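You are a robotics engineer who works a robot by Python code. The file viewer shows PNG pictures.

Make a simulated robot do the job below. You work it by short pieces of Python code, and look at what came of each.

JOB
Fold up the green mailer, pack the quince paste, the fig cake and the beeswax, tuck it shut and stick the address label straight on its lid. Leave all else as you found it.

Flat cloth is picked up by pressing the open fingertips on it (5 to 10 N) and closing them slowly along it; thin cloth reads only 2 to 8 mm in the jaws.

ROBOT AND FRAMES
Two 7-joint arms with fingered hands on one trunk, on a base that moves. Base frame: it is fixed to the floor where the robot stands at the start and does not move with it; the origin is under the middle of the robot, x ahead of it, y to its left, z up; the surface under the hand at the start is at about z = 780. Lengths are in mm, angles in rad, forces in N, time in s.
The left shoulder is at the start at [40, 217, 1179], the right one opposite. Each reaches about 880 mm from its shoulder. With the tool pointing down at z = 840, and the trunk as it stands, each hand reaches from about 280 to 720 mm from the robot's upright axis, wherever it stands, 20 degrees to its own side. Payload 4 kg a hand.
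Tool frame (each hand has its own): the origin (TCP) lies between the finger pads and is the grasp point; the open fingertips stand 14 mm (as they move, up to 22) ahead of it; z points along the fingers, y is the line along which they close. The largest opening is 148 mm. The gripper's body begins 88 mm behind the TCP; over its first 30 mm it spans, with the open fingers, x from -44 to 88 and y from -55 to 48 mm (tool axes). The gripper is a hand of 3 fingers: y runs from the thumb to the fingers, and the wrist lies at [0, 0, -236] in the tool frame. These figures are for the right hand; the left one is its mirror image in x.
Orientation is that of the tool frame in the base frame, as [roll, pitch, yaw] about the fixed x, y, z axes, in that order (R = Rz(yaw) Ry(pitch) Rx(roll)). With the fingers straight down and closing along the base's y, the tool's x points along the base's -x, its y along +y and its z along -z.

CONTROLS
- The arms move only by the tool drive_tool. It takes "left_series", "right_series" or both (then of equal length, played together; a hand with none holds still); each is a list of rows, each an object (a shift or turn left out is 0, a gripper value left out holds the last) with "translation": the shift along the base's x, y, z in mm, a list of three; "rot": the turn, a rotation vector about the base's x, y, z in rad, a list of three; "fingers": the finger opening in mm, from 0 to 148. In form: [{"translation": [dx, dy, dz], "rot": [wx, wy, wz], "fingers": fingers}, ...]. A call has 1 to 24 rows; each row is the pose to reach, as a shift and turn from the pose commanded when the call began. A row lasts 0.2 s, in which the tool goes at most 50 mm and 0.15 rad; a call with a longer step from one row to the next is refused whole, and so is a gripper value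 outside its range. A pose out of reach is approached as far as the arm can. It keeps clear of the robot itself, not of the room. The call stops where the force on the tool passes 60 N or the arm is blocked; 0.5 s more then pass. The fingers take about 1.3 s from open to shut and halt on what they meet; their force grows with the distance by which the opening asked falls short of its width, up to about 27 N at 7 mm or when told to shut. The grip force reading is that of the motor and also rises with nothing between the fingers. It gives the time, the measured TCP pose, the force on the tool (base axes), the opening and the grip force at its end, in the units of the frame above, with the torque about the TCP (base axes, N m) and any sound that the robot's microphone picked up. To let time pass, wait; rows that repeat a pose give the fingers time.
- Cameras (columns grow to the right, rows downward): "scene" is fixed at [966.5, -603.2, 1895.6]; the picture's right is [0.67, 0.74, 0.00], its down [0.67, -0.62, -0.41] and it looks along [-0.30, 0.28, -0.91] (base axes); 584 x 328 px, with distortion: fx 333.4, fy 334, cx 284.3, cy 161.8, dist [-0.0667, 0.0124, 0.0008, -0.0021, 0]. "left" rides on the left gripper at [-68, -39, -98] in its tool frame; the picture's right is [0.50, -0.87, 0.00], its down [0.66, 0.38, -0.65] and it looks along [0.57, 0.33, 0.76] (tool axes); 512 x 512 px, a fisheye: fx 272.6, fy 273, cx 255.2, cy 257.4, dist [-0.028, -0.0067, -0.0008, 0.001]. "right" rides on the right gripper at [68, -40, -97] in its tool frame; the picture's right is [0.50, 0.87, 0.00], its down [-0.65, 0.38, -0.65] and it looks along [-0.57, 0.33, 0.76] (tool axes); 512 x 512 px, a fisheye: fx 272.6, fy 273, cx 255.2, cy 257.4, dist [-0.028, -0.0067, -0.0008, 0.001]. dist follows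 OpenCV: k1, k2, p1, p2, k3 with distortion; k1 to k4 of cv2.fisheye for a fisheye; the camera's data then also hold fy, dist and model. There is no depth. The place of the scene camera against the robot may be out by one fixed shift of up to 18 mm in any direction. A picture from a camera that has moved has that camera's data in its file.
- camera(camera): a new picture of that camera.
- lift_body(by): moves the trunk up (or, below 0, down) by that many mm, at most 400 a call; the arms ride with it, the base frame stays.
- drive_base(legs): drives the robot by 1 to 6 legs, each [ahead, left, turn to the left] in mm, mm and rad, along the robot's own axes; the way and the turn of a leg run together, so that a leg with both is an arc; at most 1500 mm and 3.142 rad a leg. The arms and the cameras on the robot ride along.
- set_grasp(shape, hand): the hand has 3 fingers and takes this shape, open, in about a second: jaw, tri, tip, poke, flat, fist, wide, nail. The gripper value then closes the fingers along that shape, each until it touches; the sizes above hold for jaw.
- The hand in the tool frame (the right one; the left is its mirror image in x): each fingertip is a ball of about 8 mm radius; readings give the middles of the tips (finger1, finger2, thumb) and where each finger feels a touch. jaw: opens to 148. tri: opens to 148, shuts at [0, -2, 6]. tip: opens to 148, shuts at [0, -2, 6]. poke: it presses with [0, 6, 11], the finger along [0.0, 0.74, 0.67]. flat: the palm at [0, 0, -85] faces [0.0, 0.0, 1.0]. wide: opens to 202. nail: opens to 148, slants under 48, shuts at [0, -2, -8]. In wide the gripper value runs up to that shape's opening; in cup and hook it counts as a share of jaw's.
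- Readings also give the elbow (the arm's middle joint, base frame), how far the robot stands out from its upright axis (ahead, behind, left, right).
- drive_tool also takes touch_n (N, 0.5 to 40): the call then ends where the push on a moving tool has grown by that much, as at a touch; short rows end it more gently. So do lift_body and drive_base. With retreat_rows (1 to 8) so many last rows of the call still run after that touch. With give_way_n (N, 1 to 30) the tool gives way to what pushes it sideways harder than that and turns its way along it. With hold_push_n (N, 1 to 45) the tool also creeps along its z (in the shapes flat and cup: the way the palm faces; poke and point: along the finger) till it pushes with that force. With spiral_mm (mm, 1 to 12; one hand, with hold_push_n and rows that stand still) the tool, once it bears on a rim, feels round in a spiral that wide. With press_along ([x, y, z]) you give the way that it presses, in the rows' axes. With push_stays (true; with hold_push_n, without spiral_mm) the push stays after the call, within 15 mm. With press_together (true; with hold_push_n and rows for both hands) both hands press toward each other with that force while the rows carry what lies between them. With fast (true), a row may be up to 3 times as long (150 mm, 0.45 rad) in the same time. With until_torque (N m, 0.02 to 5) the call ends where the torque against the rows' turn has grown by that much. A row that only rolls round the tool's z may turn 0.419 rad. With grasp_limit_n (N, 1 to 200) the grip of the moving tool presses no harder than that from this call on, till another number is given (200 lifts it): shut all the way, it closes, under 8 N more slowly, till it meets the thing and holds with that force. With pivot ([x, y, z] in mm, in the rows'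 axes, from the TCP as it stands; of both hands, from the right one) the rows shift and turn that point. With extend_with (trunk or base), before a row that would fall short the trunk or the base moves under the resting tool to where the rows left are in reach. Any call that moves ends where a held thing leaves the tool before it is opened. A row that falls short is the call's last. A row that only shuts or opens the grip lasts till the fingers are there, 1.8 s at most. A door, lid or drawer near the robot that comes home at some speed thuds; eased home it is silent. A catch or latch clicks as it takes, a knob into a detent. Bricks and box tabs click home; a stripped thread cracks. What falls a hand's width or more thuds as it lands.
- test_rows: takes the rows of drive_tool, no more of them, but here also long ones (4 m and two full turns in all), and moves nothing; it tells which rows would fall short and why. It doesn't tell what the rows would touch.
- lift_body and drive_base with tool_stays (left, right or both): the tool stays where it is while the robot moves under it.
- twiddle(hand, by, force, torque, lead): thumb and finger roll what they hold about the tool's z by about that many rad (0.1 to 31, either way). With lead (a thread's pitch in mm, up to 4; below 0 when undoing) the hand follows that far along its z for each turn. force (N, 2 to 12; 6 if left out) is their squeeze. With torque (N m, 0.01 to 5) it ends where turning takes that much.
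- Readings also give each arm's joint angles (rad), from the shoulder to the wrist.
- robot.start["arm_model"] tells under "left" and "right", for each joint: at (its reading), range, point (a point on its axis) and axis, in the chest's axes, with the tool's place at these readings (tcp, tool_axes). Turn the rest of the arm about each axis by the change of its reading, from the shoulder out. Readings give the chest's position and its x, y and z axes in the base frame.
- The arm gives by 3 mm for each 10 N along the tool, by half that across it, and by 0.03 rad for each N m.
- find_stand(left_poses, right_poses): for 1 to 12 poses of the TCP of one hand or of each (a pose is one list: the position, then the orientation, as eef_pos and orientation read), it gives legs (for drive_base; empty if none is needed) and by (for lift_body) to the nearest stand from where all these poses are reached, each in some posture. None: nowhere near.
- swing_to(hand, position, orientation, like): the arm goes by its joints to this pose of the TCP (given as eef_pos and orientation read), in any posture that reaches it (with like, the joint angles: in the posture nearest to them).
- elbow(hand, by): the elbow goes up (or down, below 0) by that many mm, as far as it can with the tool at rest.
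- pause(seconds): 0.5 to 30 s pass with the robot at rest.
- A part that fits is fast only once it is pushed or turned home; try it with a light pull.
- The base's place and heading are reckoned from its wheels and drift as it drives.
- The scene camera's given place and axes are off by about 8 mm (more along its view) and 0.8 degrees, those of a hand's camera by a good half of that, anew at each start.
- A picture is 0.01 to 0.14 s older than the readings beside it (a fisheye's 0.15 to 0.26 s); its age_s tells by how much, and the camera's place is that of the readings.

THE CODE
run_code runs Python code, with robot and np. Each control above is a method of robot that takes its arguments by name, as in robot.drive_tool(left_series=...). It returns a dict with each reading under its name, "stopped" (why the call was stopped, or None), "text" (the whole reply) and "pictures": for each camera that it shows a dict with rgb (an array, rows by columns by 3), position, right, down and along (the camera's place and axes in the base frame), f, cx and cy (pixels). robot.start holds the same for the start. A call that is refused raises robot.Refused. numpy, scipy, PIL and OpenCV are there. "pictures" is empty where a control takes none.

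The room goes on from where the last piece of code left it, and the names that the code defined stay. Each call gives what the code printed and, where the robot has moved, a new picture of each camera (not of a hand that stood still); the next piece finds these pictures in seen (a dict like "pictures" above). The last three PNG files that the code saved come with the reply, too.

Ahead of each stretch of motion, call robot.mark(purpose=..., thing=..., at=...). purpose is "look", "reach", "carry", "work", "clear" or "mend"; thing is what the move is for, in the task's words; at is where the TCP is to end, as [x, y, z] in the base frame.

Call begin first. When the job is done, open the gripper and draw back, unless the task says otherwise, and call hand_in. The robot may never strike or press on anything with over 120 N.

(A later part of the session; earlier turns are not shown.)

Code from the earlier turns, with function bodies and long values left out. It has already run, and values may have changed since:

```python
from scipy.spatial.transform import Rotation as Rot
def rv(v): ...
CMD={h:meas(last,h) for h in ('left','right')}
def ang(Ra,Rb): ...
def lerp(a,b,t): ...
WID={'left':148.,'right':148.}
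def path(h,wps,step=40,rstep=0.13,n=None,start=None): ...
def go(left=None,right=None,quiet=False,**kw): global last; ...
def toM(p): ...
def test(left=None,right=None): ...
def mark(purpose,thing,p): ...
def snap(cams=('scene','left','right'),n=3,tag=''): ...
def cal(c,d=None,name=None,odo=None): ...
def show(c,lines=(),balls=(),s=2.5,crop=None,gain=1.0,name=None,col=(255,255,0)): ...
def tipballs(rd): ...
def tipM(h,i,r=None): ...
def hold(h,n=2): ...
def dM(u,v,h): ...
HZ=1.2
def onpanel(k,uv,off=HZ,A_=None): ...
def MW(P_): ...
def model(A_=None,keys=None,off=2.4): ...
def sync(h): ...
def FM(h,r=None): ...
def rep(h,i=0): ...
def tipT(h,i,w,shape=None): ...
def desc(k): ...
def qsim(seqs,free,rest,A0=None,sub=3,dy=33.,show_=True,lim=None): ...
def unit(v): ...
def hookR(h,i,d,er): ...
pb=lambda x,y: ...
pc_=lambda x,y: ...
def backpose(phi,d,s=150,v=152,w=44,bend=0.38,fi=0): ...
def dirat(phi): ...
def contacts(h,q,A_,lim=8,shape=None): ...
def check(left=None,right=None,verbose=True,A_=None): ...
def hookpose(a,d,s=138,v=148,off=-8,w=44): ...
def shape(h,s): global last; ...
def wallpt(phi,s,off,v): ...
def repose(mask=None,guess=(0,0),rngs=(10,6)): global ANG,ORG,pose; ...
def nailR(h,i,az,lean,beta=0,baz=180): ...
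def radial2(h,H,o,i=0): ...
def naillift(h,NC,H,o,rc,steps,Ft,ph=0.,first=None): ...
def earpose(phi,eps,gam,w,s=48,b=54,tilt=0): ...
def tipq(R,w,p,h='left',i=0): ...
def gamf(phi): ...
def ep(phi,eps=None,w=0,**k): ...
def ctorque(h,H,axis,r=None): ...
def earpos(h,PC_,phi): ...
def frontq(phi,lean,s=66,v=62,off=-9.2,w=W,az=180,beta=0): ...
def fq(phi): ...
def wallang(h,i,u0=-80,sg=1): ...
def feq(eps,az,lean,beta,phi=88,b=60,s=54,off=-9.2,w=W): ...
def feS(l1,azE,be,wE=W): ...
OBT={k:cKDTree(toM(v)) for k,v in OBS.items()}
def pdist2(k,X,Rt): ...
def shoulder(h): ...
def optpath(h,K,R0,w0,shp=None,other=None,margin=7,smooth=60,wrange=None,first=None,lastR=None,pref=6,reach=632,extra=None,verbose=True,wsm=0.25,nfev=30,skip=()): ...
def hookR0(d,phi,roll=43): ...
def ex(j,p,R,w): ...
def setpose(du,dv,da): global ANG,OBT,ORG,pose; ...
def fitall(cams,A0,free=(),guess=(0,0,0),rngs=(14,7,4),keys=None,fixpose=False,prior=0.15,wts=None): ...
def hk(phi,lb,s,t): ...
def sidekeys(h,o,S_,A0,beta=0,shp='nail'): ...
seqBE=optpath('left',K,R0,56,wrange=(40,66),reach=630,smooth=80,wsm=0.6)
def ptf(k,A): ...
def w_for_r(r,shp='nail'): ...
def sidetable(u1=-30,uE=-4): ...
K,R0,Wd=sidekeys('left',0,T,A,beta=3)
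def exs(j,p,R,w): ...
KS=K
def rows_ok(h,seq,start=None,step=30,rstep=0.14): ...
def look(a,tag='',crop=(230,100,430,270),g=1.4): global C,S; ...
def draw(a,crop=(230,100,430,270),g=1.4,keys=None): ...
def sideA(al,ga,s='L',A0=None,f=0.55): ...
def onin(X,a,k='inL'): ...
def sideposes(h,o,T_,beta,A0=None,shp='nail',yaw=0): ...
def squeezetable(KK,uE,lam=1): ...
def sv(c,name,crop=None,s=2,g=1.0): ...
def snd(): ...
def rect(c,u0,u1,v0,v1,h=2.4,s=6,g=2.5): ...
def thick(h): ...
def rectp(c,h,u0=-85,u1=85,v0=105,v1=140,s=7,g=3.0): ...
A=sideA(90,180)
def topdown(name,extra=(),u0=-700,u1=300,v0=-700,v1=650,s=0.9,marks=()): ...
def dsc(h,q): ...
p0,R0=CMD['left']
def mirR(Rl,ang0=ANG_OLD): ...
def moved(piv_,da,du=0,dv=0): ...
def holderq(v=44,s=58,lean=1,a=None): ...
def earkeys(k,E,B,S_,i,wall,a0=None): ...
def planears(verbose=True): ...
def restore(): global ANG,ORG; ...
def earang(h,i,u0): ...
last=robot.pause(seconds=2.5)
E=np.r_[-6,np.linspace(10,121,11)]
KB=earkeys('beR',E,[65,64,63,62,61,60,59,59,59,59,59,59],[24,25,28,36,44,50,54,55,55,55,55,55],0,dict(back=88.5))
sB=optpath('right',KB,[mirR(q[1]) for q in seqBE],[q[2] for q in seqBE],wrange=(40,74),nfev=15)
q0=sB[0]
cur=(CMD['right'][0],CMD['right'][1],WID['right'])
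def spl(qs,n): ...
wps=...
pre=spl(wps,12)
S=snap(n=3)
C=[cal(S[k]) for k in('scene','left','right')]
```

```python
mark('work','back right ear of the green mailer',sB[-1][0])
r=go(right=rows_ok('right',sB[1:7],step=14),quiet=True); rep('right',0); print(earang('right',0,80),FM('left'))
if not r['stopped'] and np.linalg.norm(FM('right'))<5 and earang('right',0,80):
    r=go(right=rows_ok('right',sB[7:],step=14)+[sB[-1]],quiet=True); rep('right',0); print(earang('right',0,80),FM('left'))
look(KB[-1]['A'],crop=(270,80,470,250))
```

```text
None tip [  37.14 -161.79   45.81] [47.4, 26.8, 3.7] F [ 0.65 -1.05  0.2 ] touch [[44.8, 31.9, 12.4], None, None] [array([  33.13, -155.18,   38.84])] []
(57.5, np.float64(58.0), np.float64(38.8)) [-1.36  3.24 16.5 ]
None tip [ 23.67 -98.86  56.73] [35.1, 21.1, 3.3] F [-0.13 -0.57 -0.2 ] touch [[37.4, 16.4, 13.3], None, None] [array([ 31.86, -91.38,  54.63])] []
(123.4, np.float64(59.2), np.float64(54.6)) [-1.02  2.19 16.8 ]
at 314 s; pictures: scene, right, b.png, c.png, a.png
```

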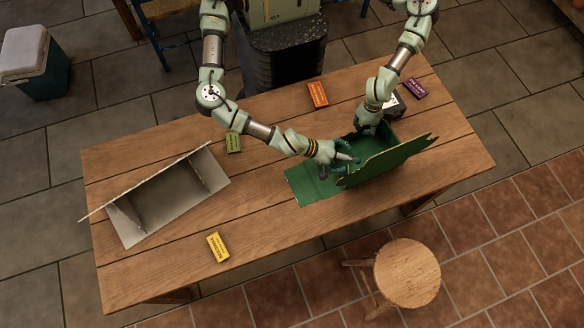

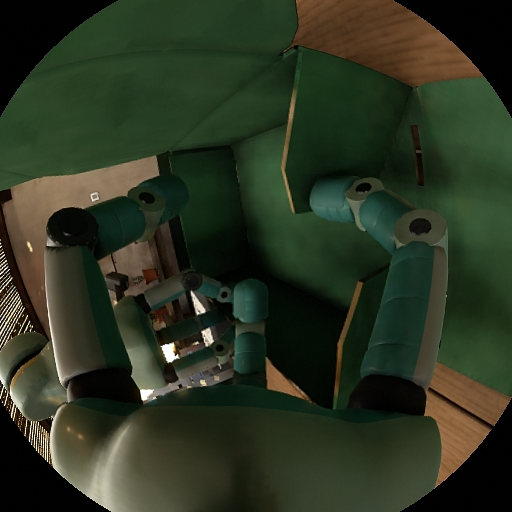

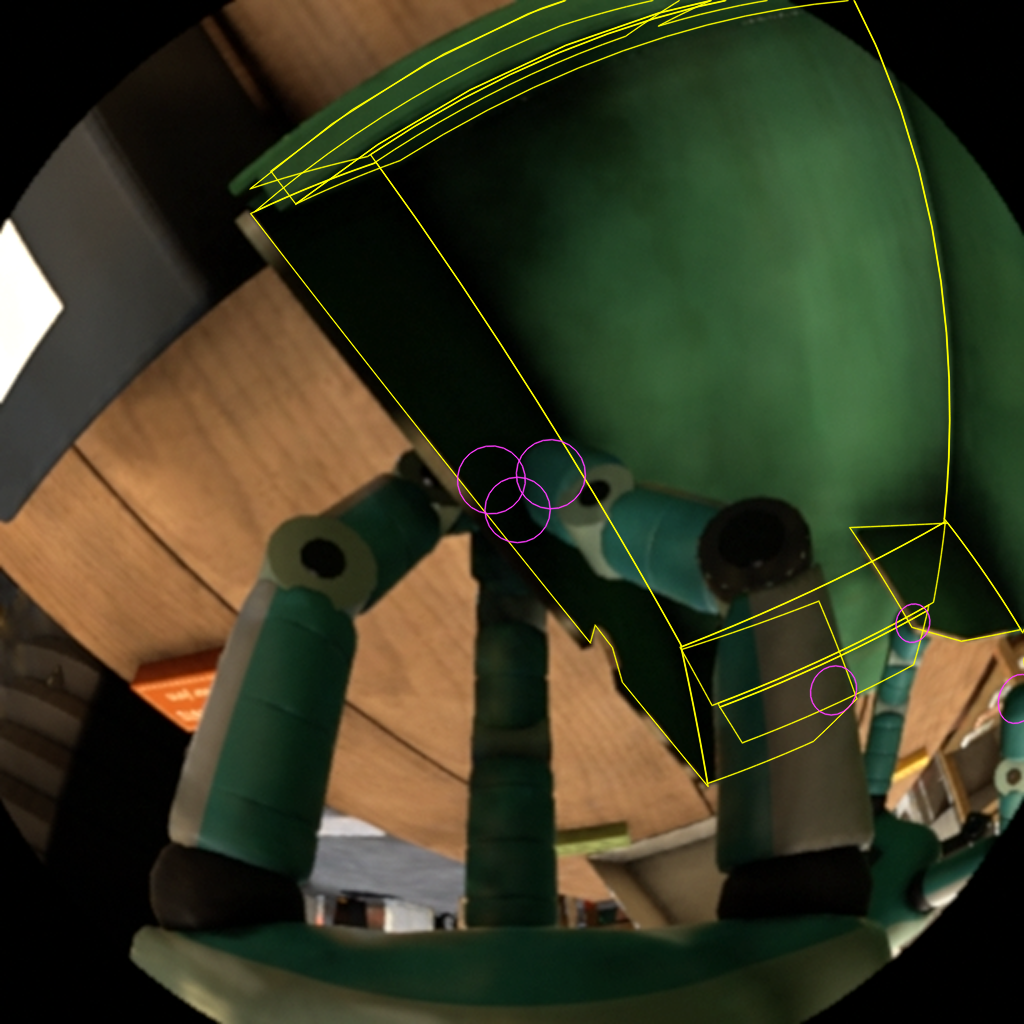

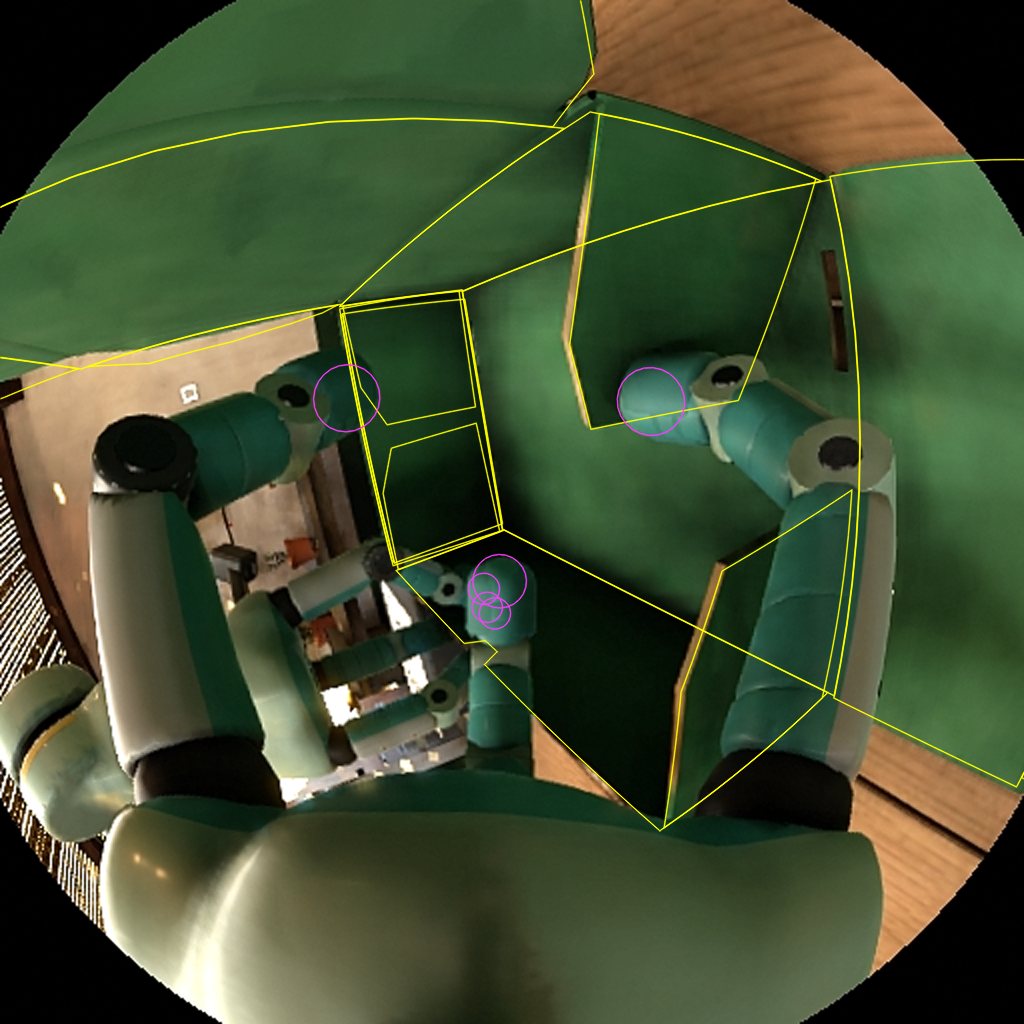

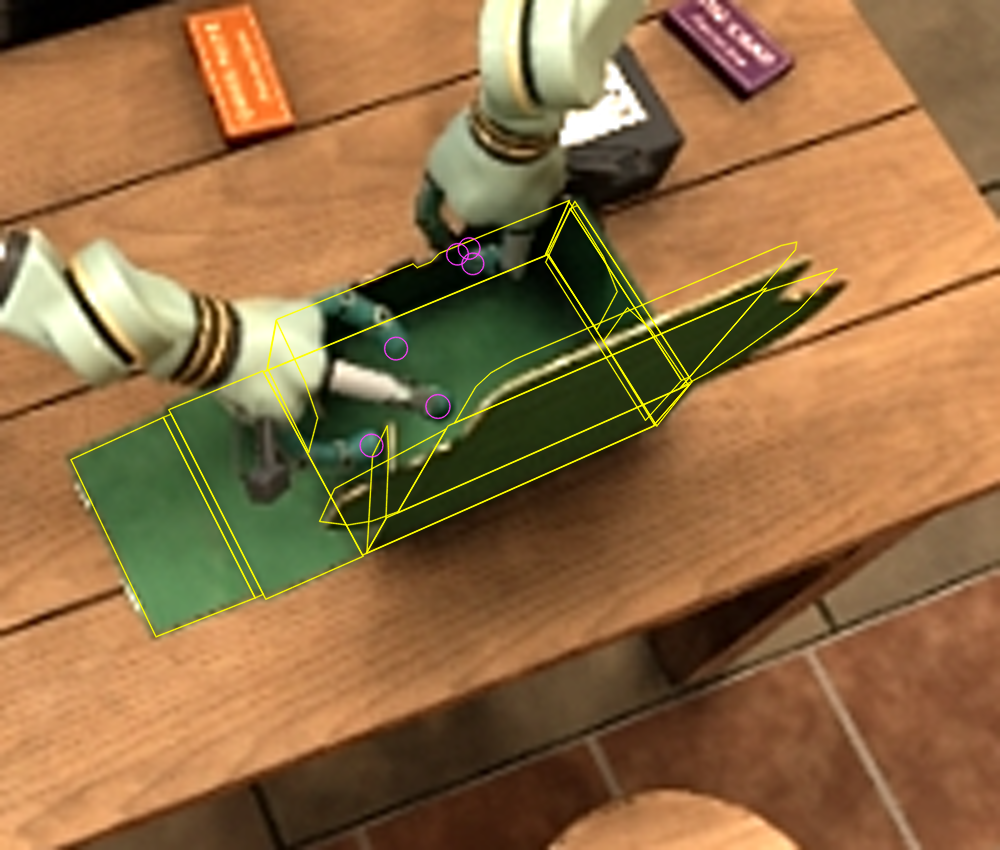

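```python
last=robot.pause(seconds=2.5)
A.update(beR=89,back=86.5)
back=rows_ok('right',[sB[10],sB[9],sB[8],lerp(sB[8],sB[7],0.7)],step=8)
r=go(right=back,quiet=True); rep('right',0)
look(A,crop=(270,80,470,250))
```

```text
None tip [  24.25 -141.86   57.35] [35.2, 21.6, 2.9] F [ 0.06  0.13 -0.5 ] touch None [] []
at 318 s; pictures: scene, right, b.png, c.png, a.png
```

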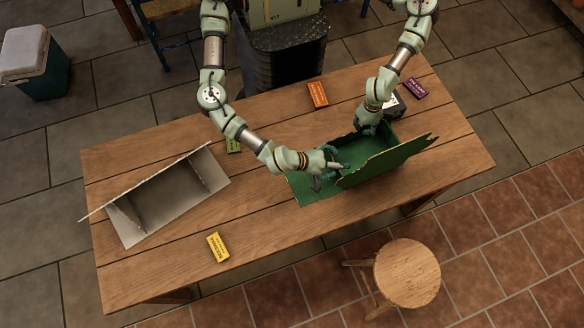

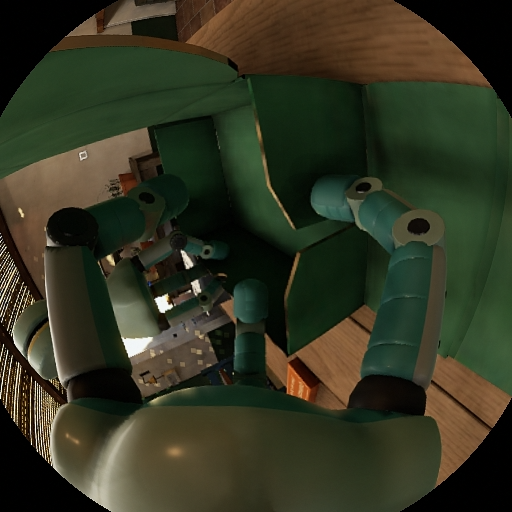

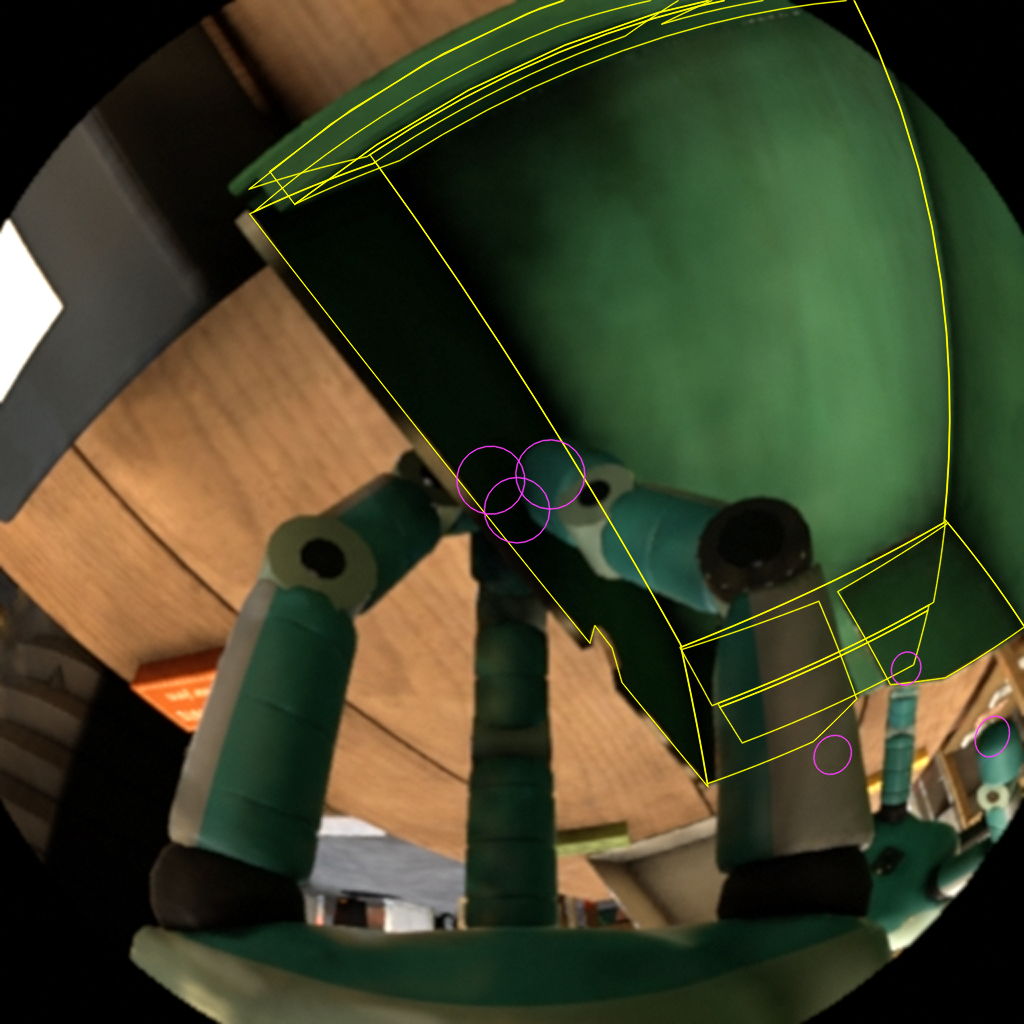

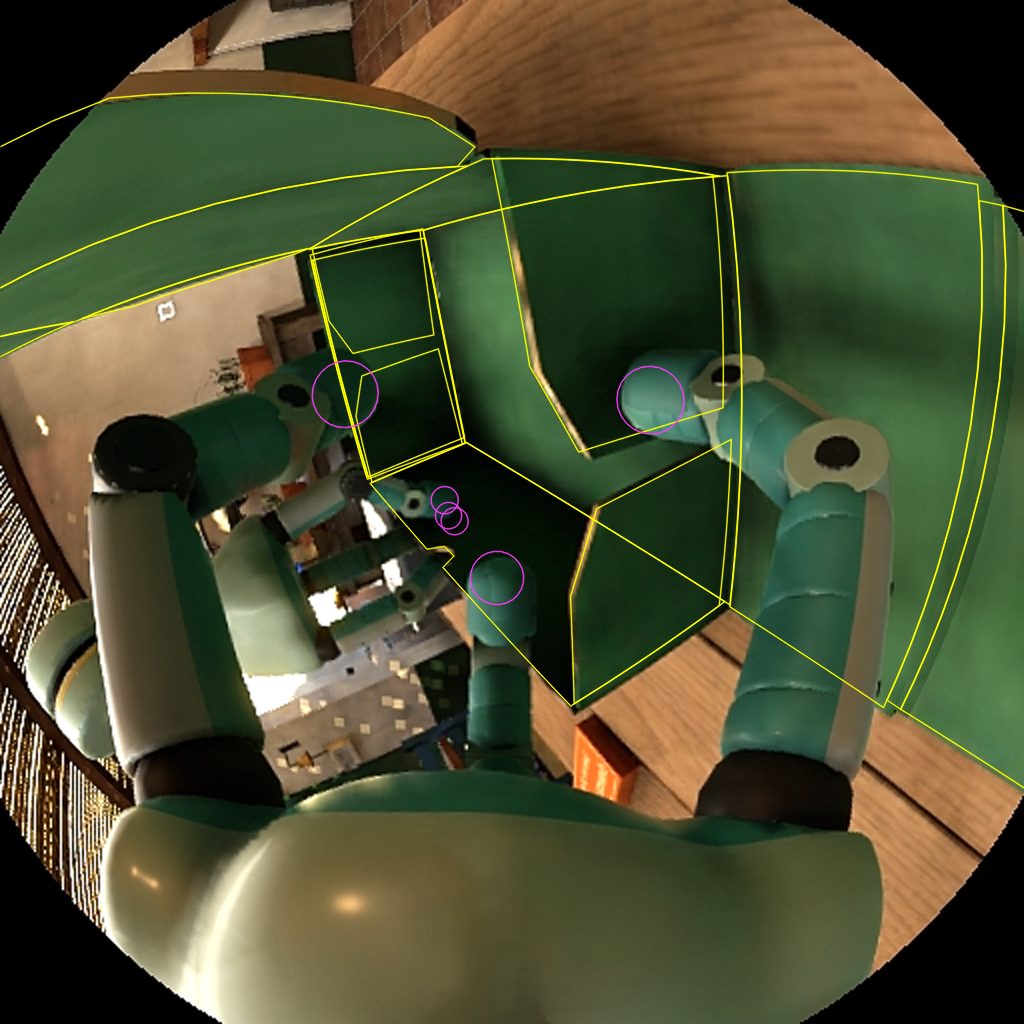

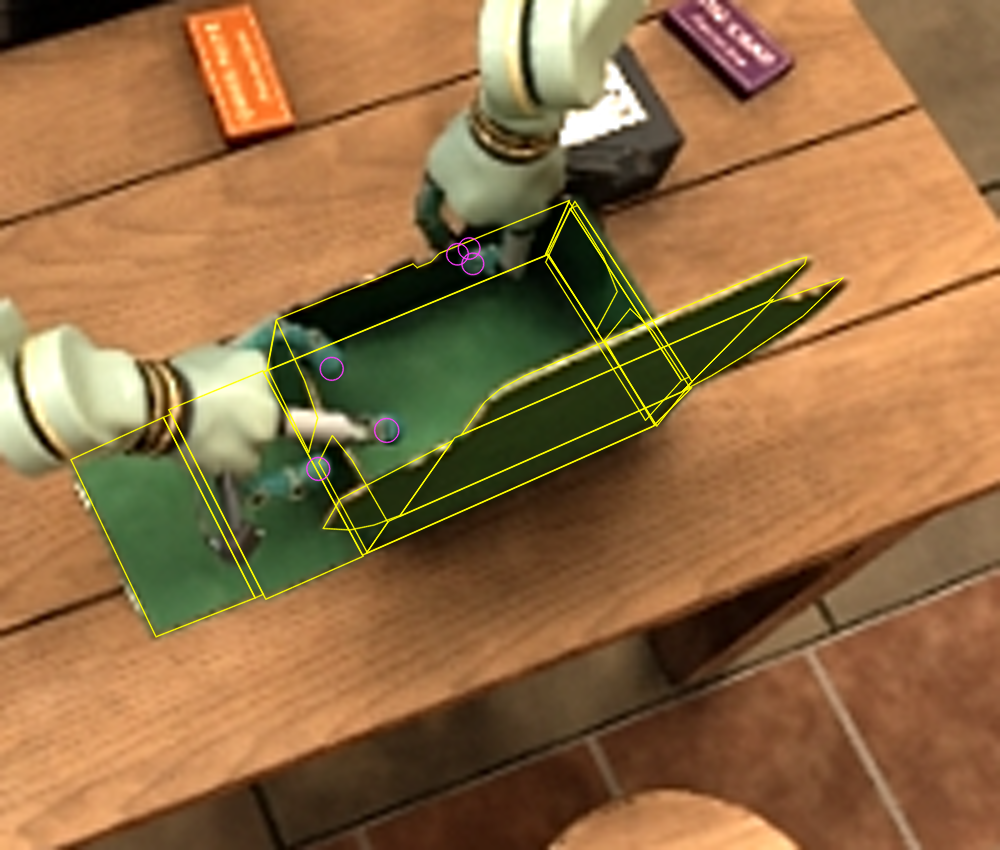

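```python
A.update(beR=87.5,feR=87)
AL=dict(A,floor=-12)
cur=(CMD['right'][0],CMD['right'][1],WID['right'])
for az,lean,be in((-90,35,3),(-95,33,10),(-90,32,14),(-100,32,8)):
    Ru=nailR('right',0,az,lean,be)
    q1=tipq(Ru,62,(-38,-309,11),'right',0); q2=tipq(Ru,60,(-38,-273,11),'right',0)
    pre=spl([cur,(cur[0]+dM(-4,-45,8),lerp(cur,q1,0.25)[1],64),(q1[0]+dM(0,10,35),lerp(cur,q1,0.85)[1],62),q1],10)
    print(az,lean,be,contacts('right',q1,AL,12),contacts('right',q2,AL,12),[toM(q2[0]+q2[1]@tipT('right',i,60)).round().tolist() for i in range(3)]); check(None,pre+[q2])
```

```text
-90 35 3 ['inR~f1.2 -0'] ['spR~f1.2 9', 'inR~f1.2 -1'] [[-38.0, -273.0, 11.0], [-72.0, -227.0, 42.0], [-7.0, -227.0, 45.0]]
11 rows {'r -ik': (-0.0, 0), 'r board': (-12, 9, 'fore'), 'r table': (3, 9, 'f0.2'), 'hands': (138, 0, 'f1.0', 'f1.2')}
  right [ 1.51  0.54 -1.92  1.09 -1.1   1.13 -0.68] elbow [-295. -470.  319.]
-95 33 10 ['inR~f1.2 -6'] ['outR~f1.2 10', 'spR~f1.2 4', 'inR~f1.2 -6'] [[-38.0, -273.0, 11.0], [-71.0, -223.0, 36.0], [-7.0, -229.0, 48.0]]
11 rows {'r -ik': (-0.0, 0), 'r board': (-7, 8, 'fore'), 'r table': (3, 9, 'f0.2'), 'hands': (137, 0, 'f1.0', 'f1.2')}
  right [ 1.55  0.62 -1.98  1.32 -1.16  0.83 -0.4 ] elbow [-310. -495.  330.]
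-90 32 14 ['inR~f1.2 -2'] ['spR~f1.2 6', 'inR~f1.2 -4'] [[-38.0, -273.0, 11.0], [-77.0, -225.0, 32.0], [-14.0, -225.0, 48.0]]
11 rows {'r -ik': (-0.0, 0), 'r board': (-6, 8, 'fore'), 'r table': (3, 9, 'f0.2'), 'hands': (138, 0, 'f1.0', 'f1.2')}
  right [ 1.56  0.63 -1.98  1.36 -1.21  0.8  -0.45] elbow [-312. -498.  332.]
-100 32 8 ['inR~f1.2 -4'] ['outR~f1.2 8', 'spR~f1.2 2', 'inR~f1.2 -4'] [[-38.0, -273.0, 11.0], [-66.0, -220.0, 37.0], [-2.0, -232.0, 46.0]]
11 rows {'r -ik': (-0.0, 0), 'r board': (-3, 8, 'fore'), 'r table': (3, 9, 'f0.2'), 'hands': (137, 0, 'f1.0', 'f1.2')}
  right [ 1.58  0.6  -2.01  1.32 -1.17  0.79 -0.27] elbow [-307. -491.  337.]
at 318 s; pictures: none, as the robot has not moved
```

```python
AL=dict(A,floor=-10.5)
Ru=nailR('right',0,-135,35,0)
tipU=np.array([-54,-269,11.]); dU=np.array([-0.707,-0.707,0])
q1=tipq(Ru,62,tipU+dU*46,'right',0); q2=tipq(Ru,60,tipU,'right',0)
pre=spl([cur,(cur[0]+dM(-8,-42,10),lerp(cur,q1,0.25)[1],64),(q1[0]+dM(6,14,36),lerp(cur,q1,0.85)[1],62),q1],13)
for q in pre: print(toM(q[0]).round(),contacts('right',q,A,12))
for t in (0,0.3,0.6,1): print(contacts('right',lerp(q1,q2,t),AL,12))
print(contacts('right',q2,dict(A,floor=0,outR=8),12))
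check(None,pre+[q2]); test(None,pre+[q2])
TS=[(9,3,'o',58,60,35,-54),(18,13,'o',57,58,33,-53),(30,23,'o',55,56,30,-52),(43,26,'o',53,54,29,-49),(56,26,'o',51,54,29,-45),(68,26,'o',49.5,54,31,-40),(80,26,'o',48,54,34,-35),(90,27,'o',47,54,37,-30),(90,42,'o',44.5,54,41,-26),(90,56,'o',43,46,41,-22),(90,64,'o',43,32,33,-19),(90,72,'o',43,20,24,-16)]
KS,R0,Wd=sidekeys('right',0,TS,A,beta=4)
azs=[-135,-128,-120,-112,-105,-99,-95,-92,-90,-90,-90,-90]
R0=[nailR('right',0,az,t[5],4*(az+135)/45) for az,t in zip(azs,TS)]
sS=optpath('right',KS,R0,Wd,pref=14,nfev=12)
check(None,pre+[q2]+sS)
```

```text
[   9. -134.   94.] []
[   7. -147.   97.] []
[   4. -160.  100.] []
[  -2. -174.  102.] []
[  -9. -188.  104.] []
[ -17. -203.  104.] []
[ -27. -217.  103.] []
[ -36. -231.   99.] []
[ -45. -244.   93.] []
[ -52. -255.   83.] []
[ -58. -265.   70.] []
[ -62. -273.   53.] []
[ -64. -279.   33.] []
Traceback (most recent call last):
  File "code176", line 8, in <module>
    for t in (0,0.3,0.6,1): print(contacts('right',lerp(q1,q2,t),AL,12))
                                  ~~~~~~~~^^^^^^^^^^^^^^^^^^^^^^^^^^^^^
  File "code48", line 4, in contacts
    S=spheres(h,q[0],q[1],q[2],shape=shape); S=np.c_[toM(S[:,:3]),S[:,3]]; nm=handS(h,q[2],shape)[1]; o=[]
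                          ~^^^
IndexError: tuple index out of range
at 318 s; pictures: none, as the robot has not moved
```

```python
def lerp3(a,b,t): q=lerp(a,b,t); return (q[0],q[1],a[2]+(b[2]-a[2])*t)
for t in (0,0.3,0.6,1): print(contacts('right',lerp3(q1,q2,t),AL,12))
print(contacts('right',q2,dict(A,floor=0,outR=8),12))
check(None,pre+[q2]); test(None,pre+[q2])
TS=[(9,3,'o',58,60,35,-54),(18,13,'o',57,58,33,-53),(30,23,'o',55,56,30,-52),(43,26,'o',53,54,29,-49),(56,26,'o',51,54,29,-45),(68,26,'o',49.5,54,31,-40),(80,26,'o',48,54,34,-35),(90,27,'o',47,54,37,-30),(90,42,'o',44.5,54,41,-26),(90,56,'o',43,46,41,-22),(90,64,'o',43,32,33,-19),(90,72,'o',43,20,24,-16)]
KS,R0,Wd=sidekeys('right',0,TS,A,beta=4)
azs=[-135,-128,-120,-112,-105,-99,-95,-92,-90,-90,-90,-90]
R0=[nailR('right',0,az,t[5],4*(az+135)/45) for az,t in zip(azs,TS)]
sS=optpath('right',KS,R0,Wd,pref=14,nfev=12)
check(None,pre+[q2]+sS)
```

```text
['inR~f1.2 6']
['inR~f1.2 6']
['inR~f0.2 7']
['outR~f1.2 11', 'spR~f1.2 10', 'inR~f0.1 -1']
['inR~f0.1 -5']
14 rows {'r -ik': (-1.4, 12), 'r board': (23, 3, 'fore'), 'r table': (3, 12, 'f0.2'), 'hands': (130, 0, 'f1.0', 'f1.1')}
  right [ 1.81  0.52 -2.43  1.56 -1.34  0.28  0.96] elbow [-300. -473.  402.]
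every row is in reach
right fingertips at the last pose, as now bent (base frame): [[655.0, -284.0, 786.0], [684.0, -229.0, 822.0], [716.0, -293.0, 821.0]]
cost 61
  0 d [-0.33 -0.62  0.71] f0az -118 w 60 turn 0.00 ['inR~f0.2 -0']
  1 d [-0.3  -0.59  0.76] f0az -116 w 58 turn 0.07 ['inR~f0.2 -0']
  2 d [-0.26 -0.56  0.79] f0az -112 w 56 turn 0.07 ['inR~f0.2 0']
  3 d [-0.22 -0.54  0.81] f0az -109 w 54 turn 0.07 ['inR~f0.2 0']
  4 d [-0.19 -0.54  0.82] f0az -105 w 54 turn 0.07 ['inR~f0.2 -0']
  5 d [-0.16 -0.54  0.82] f0az -100 w 54 turn 0.07 ['inR~f0.2 -0']
  6 d [-0.13 -0.55  0.82] f0az -97 w 54 turn 0.06 ['inR~f0.2 -0']
  7 d [-0.11 -0.56  0.82] f0az -94 w 54 turn 0.05 ['inR~f0.2 -0']
  8 d [-0.09 -0.55  0.83] f0az -92 w 54 turn 0.04 ['inR~f0.2 -0']
  9 d [-0.08 -0.54  0.84] f0az -90 w 46 turn 0.03 ['inR~f0.2 0']
  10 d [-0.07 -0.5   0.86] f0az -89 w 32 turn 0.04 ['inR~f0.2 -0']
  11 d [-0.07 -0.46  0.88] f0az -89 w 20 turn 0.05 ['inR~f0.2 -0']
26 rows {'r -ik': (-1.4, 12), 'r board': (2, 14, 'fore'), 'r table': (3, 12, 'f0.2'), 'hands': (42, 23, 'palm', 'f1.1')}
  right [ 1.7   0.15 -2.    1.02 -1.16  1.11 -0.26] elbow [-250. -335.  381.]
at 318 s; pictures: scene
```

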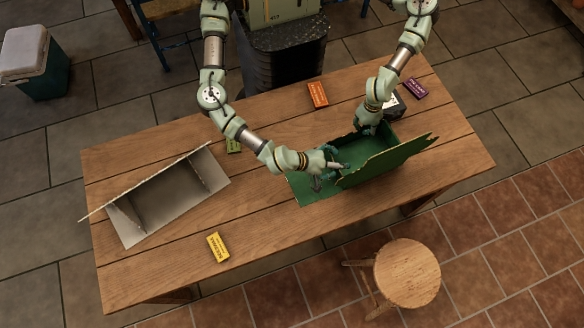

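```python
def foreX(j,p,R,w):
    wr=p-236*R[:,2]; el=np.array([-300,-465,max(wr[2]+130,330)]); d=(el-wr); P=wr+np.linspace(0.1,0.8,6)[:,None]*d
    return [0.6*max(32-(OBT['board'].query(P)[0].min()-45),0)]
Ru=nailR('right',0,-135,35,0)
tipU=np.array([-57,-272,11.])
q1=tipq(Ru,62,tipU+dU*42,'right',0); q2=tipq(Ru,60,tipU,'right',0)
pre=spl([cur,(cur[0]+dM(-10,-42,10),lerp(cur,q1,0.3)[1],64),(q1[0]+dM(6,14,36),lerp(cur,q1,0.88)[1],62),q1],13)
print(contacts('right',q2,AL,12))
TS=[(9,3,'o',61,60,35,-58),(18,13,'o',60,58,33,-56),(30,23,'o',58,56,30,-53),(43,26,'o',56,54,29,-49),(56,26,'o',54,54,29,-45),(68,26,'o',52,54,31,-40),(80,26,'o',50,54,34,-35),(90,27,'o',48.5,54,37,-30),(90,42,'o',45.5,54,41,-26),(90,56,'o',43.5,46,41,-22),(90,64,'o',43,32,33,-19),(90,72,'o',43,20,24,-16)]
KS,R0,Wd=sidekeys('right',0,TS,A,beta=4)
R0=[nailR('right',0,az,t[5],4*(az+135)/45) for az,t in zip(azs,TS)]
sS=optpath('right',KS,R0,Wd,pref=20,nfev=12,extra=foreX,first=q2)
check(None,pre+[q2]); check(None,pre+[q2]+sS)
```

```text
['spR~f1.2 10', 'inR~f0.1 2']
cost 98
  0 d [-0.39 -0.48  0.79] f0az -129 w 60 turn 0.00 ['inR~f0.1 -0']
  1 d [-0.34 -0.5   0.79] f0az -123 w 58 turn 0.09 ['inR~f0.2 -0']
  2 d [-0.29 -0.51  0.81] f0az -117 w 56 turn 0.10 ['inR~f0.2 -0']
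  3 d [-0.24 -0.51  0.83] f0az -111 w 54 turn 0.10 ['inR~f0.2 0']
  4 d [-0.19 -0.52  0.83] f0az -105 w 54 turn 0.10 ['inR~f0.2 -0']
  5 d [-0.15 -0.54  0.83] f0az -100 w 54 turn 0.09 ['inR~f0.2 -0']
  6 d [-0.12 -0.56  0.82] f0az -96 w 54 turn 0.07 ['inR~f0.2 -0']
  7 d [-0.1  -0.57  0.81] f0az -92 w 54 turn 0.06 ['inR~f0.2 -0']
  8 d [-0.08 -0.58  0.81] f0az -90 w 54 turn 0.04 ['inR~f0.2 -0']
  9 d [-0.07 -0.56  0.83] f0az -89 w 46 turn 0.03 ['inR~f0.2 0']
  10 d [-0.06 -0.52  0.85] f0az -88 w 32 turn 0.05 ['inR~f0.2 -0']
  11 d [-0.06 -0.47  0.88] f0az -88 w 20 turn 0.06 ['inR~f0.2 -0']
14 rows {'r -ik': (-1.7, 12), 'r board': (28, 3, 'fore'), 'r table': (3, 12, 'f0.2'), 'hands': (127, 0, 'f1.0', 'f1.1')}
  right [ 1.81  0.53 -2.44  1.58 -1.35  0.27  0.97] elbow [-302. -475.  404.]
26 rows {'r -ik': (-1.7, 12), 'r board': (28, 3, 'fore'), 'r table': (3, 12, 'f0.2'), 'hands': (42, 23, 'palm', 'f1.1')}
  right [ 1.7   0.14 -2.01  1.01 -1.13  1.11 -0.29] elbow [-250. -334.  382.]
at 318 s; pictures: none, as the robot has not moved
```

```python
sync('left'); pH,RH=CMD['left']; hinge=MW(np.array([80,0,0.])); axv=dM(0,1,0)
def tilt(deg,dz=0): Rr=rv(axv*np.radians(deg)); return (hinge+Rr@(pH-hinge)+[0,0,dz],Rr@RH,0)
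print(toM(tilt(10.5)[0]),toM(pH))
L=[tilt(0,0)]*6+[tilt(0,4),tilt(1.5,6),tilt(4,6),tilt(6.5,6),tilt(9,6),tilt(10.5,6),tilt(10.5,6)]
Rr=rows_ok('right',pre,step=45); L=[L[0]]*(len(Rr)-len(L))+L
check(L,Rr)
mark('reach','right side flap of the green mailer',q2[0])
r=go(left=L,right=Rr,quiet=True); rep('right',0); print(FM('left'),toM(last['left_eef_pos']),thick('left'),toM(last['right_elbow']))
look(AL,crop=(270,80,470,250))
```

```text
[-73.41  41.31  87.83] [-86.85  41.31  58.4 ]
13 rows {'l -ik': (-0.2, 0), 'l disp': (37, 0, 'f0.0'), 'l table': (44, 0, 'f0.2'), 'r -ik': (-1.7, 12), 'r board': (28, 3, 'fore'), 'r table': (3, 12, 'f0.2'), 'hands': (127, 0, 'f1.0', 'f1.1')}
  left [ 1.81  0.33 -2.14  1.24 -1.51  1.56  0.34] elbow [-234.  218.  416.]
  right [ 1.88  0.6  -2.55  1.69 -1.41  0.19  1.05] elbow [-320. -497.  420.]
None tip [ -90.69 -301.1    11.09] [33.9, 20.3, -0.2] F [-0.15  0.48  0.3 ] touch None [] []
[ 0.   0.  -2.1] [-74.46  40.37  85.9 ] [None, None, [-70.2, 39.3, 80.8]] [-322.71 -503.55  419.5 ]
at 322 s; pictures: scene, right, left, b.png, c.png, a.png
```

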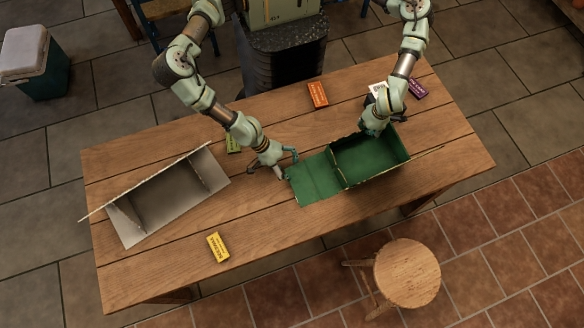

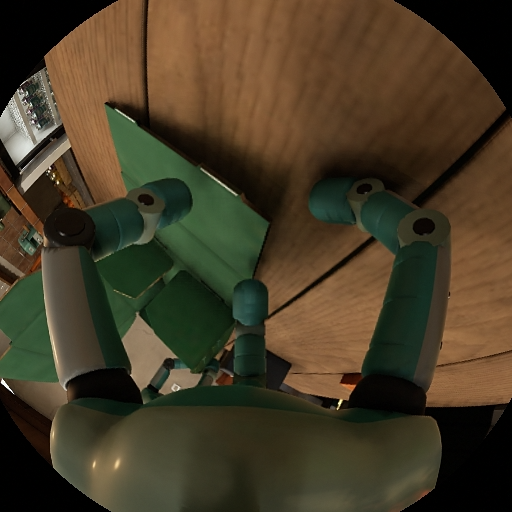

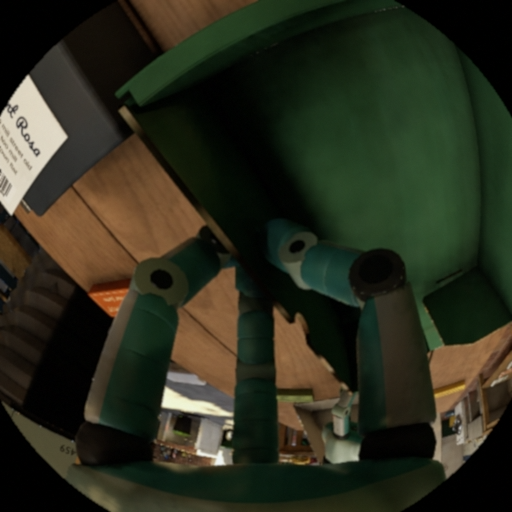

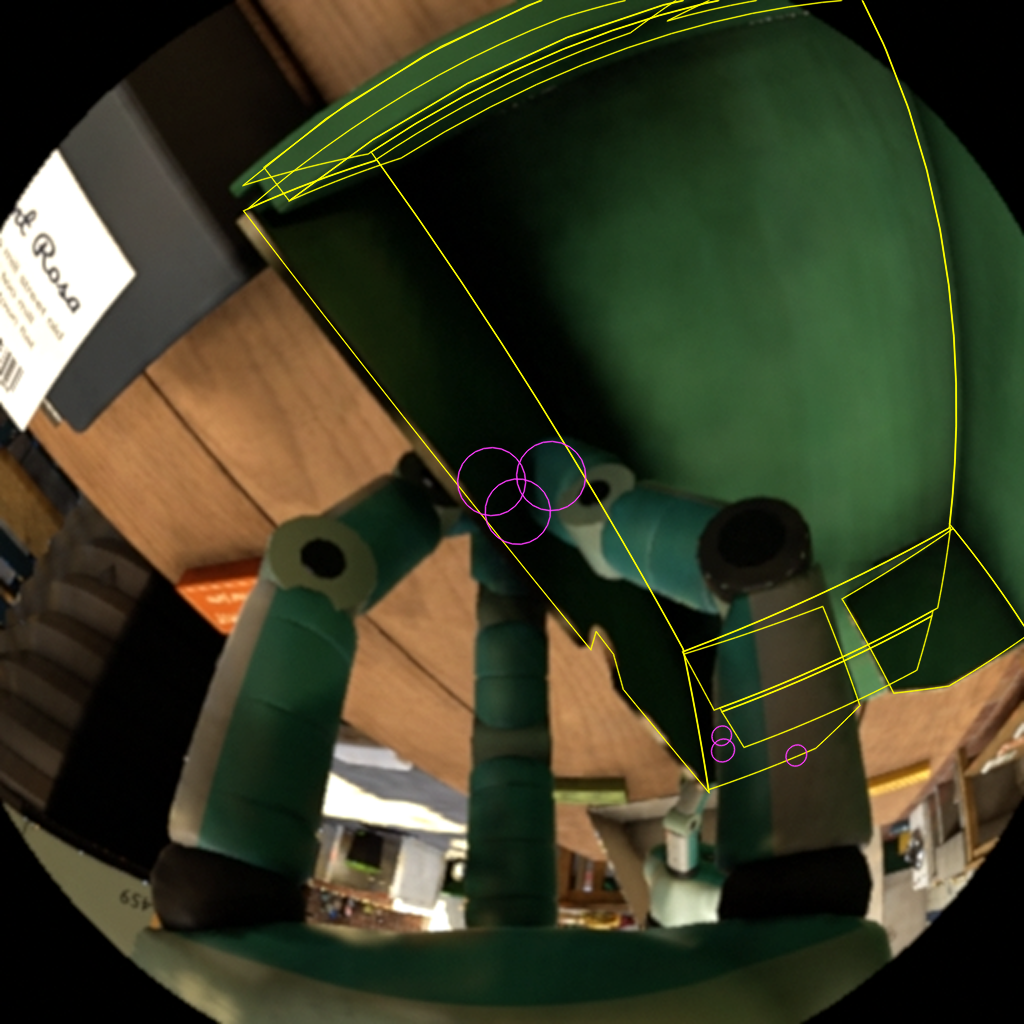

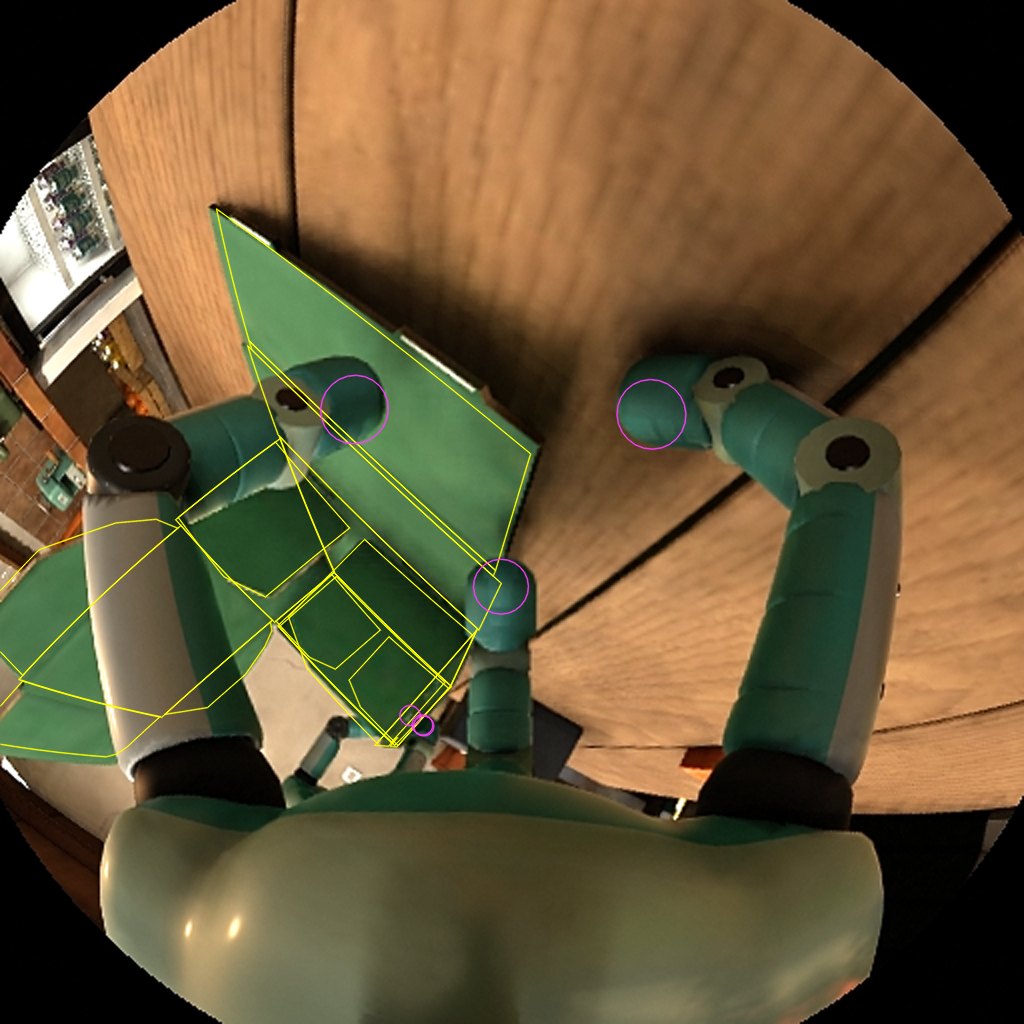

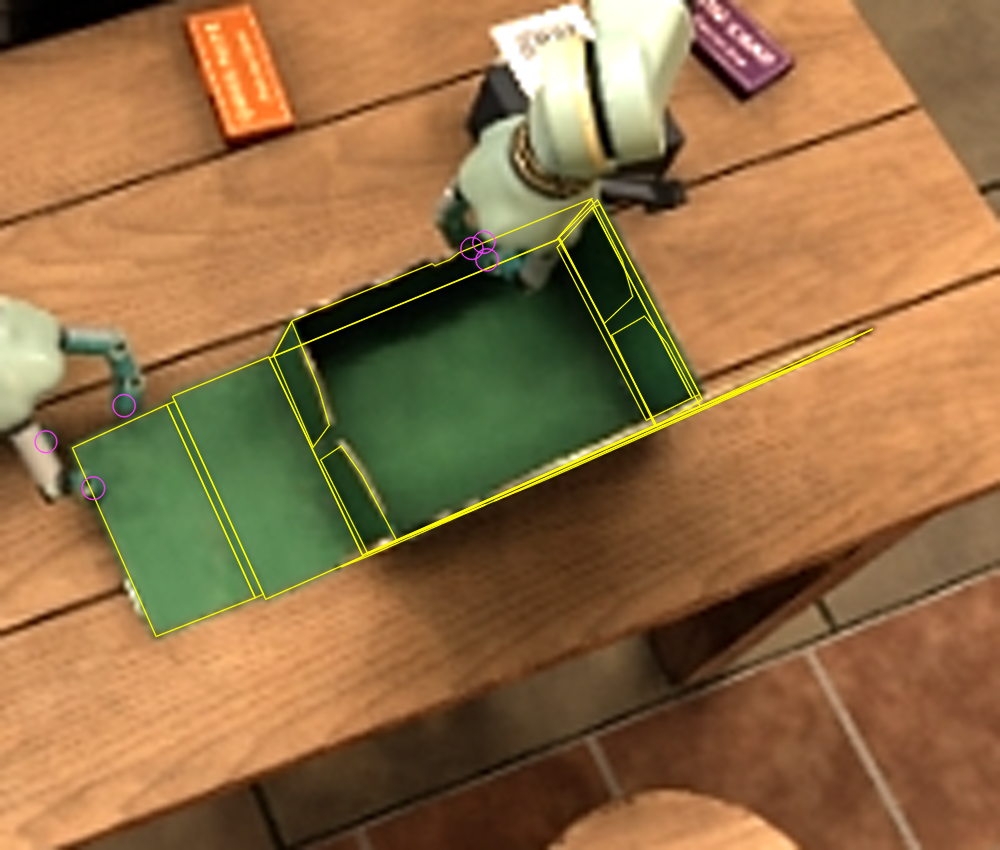

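```python
sync('right')
r=go(right=path('right',[q2],n=4),quiet=True); rep('right',0)
if np.linalg.norm(FM('right'))<3:
    mark('work','right side flap of the green mailer',sS[-1][0])
    L=[tilt(8,6),tilt(5,6),tilt(2,6),tilt(0,5),tilt(0,2),tilt(0,0)]
    Rr=[lerp3(q2,sS[0],t) for t in (0.15,0.35,0.55,0.75,0.9,1)]
    r=go(left=L,right=Rr,quiet=True); rep('right',0); print(FM('left'))
    r=go(left=hold('left',4),quiet=True,hold_push_n=16,push_stays=True); print(r['stopped'],FM('left'),thick('left'))
look(KS[0]['A'],crop=(270,80,470,250))
```

```text
None tip [ -55.52 -271.12   10.29] [33.0, 18.5, 1.0] F [-0.6  -0.09 -0.2 ] touch None [] []
None tip [ -57.64 -272.18   18.19] [33.7, 19.3, -1.0] F [-0.06  0.19 -1.3 ] touch [[27.9, 17.7, -6.6], None, None] [array([ -58.08, -270.35,   26.19])] []
[-0.4   1.24 13.5 ]
None [-0.82  1.63 15.71] [None, None, [-82.8, 41.0, 55.4]]
at 327 s; pictures: scene, right, left, b.png, c.png, a.png
```

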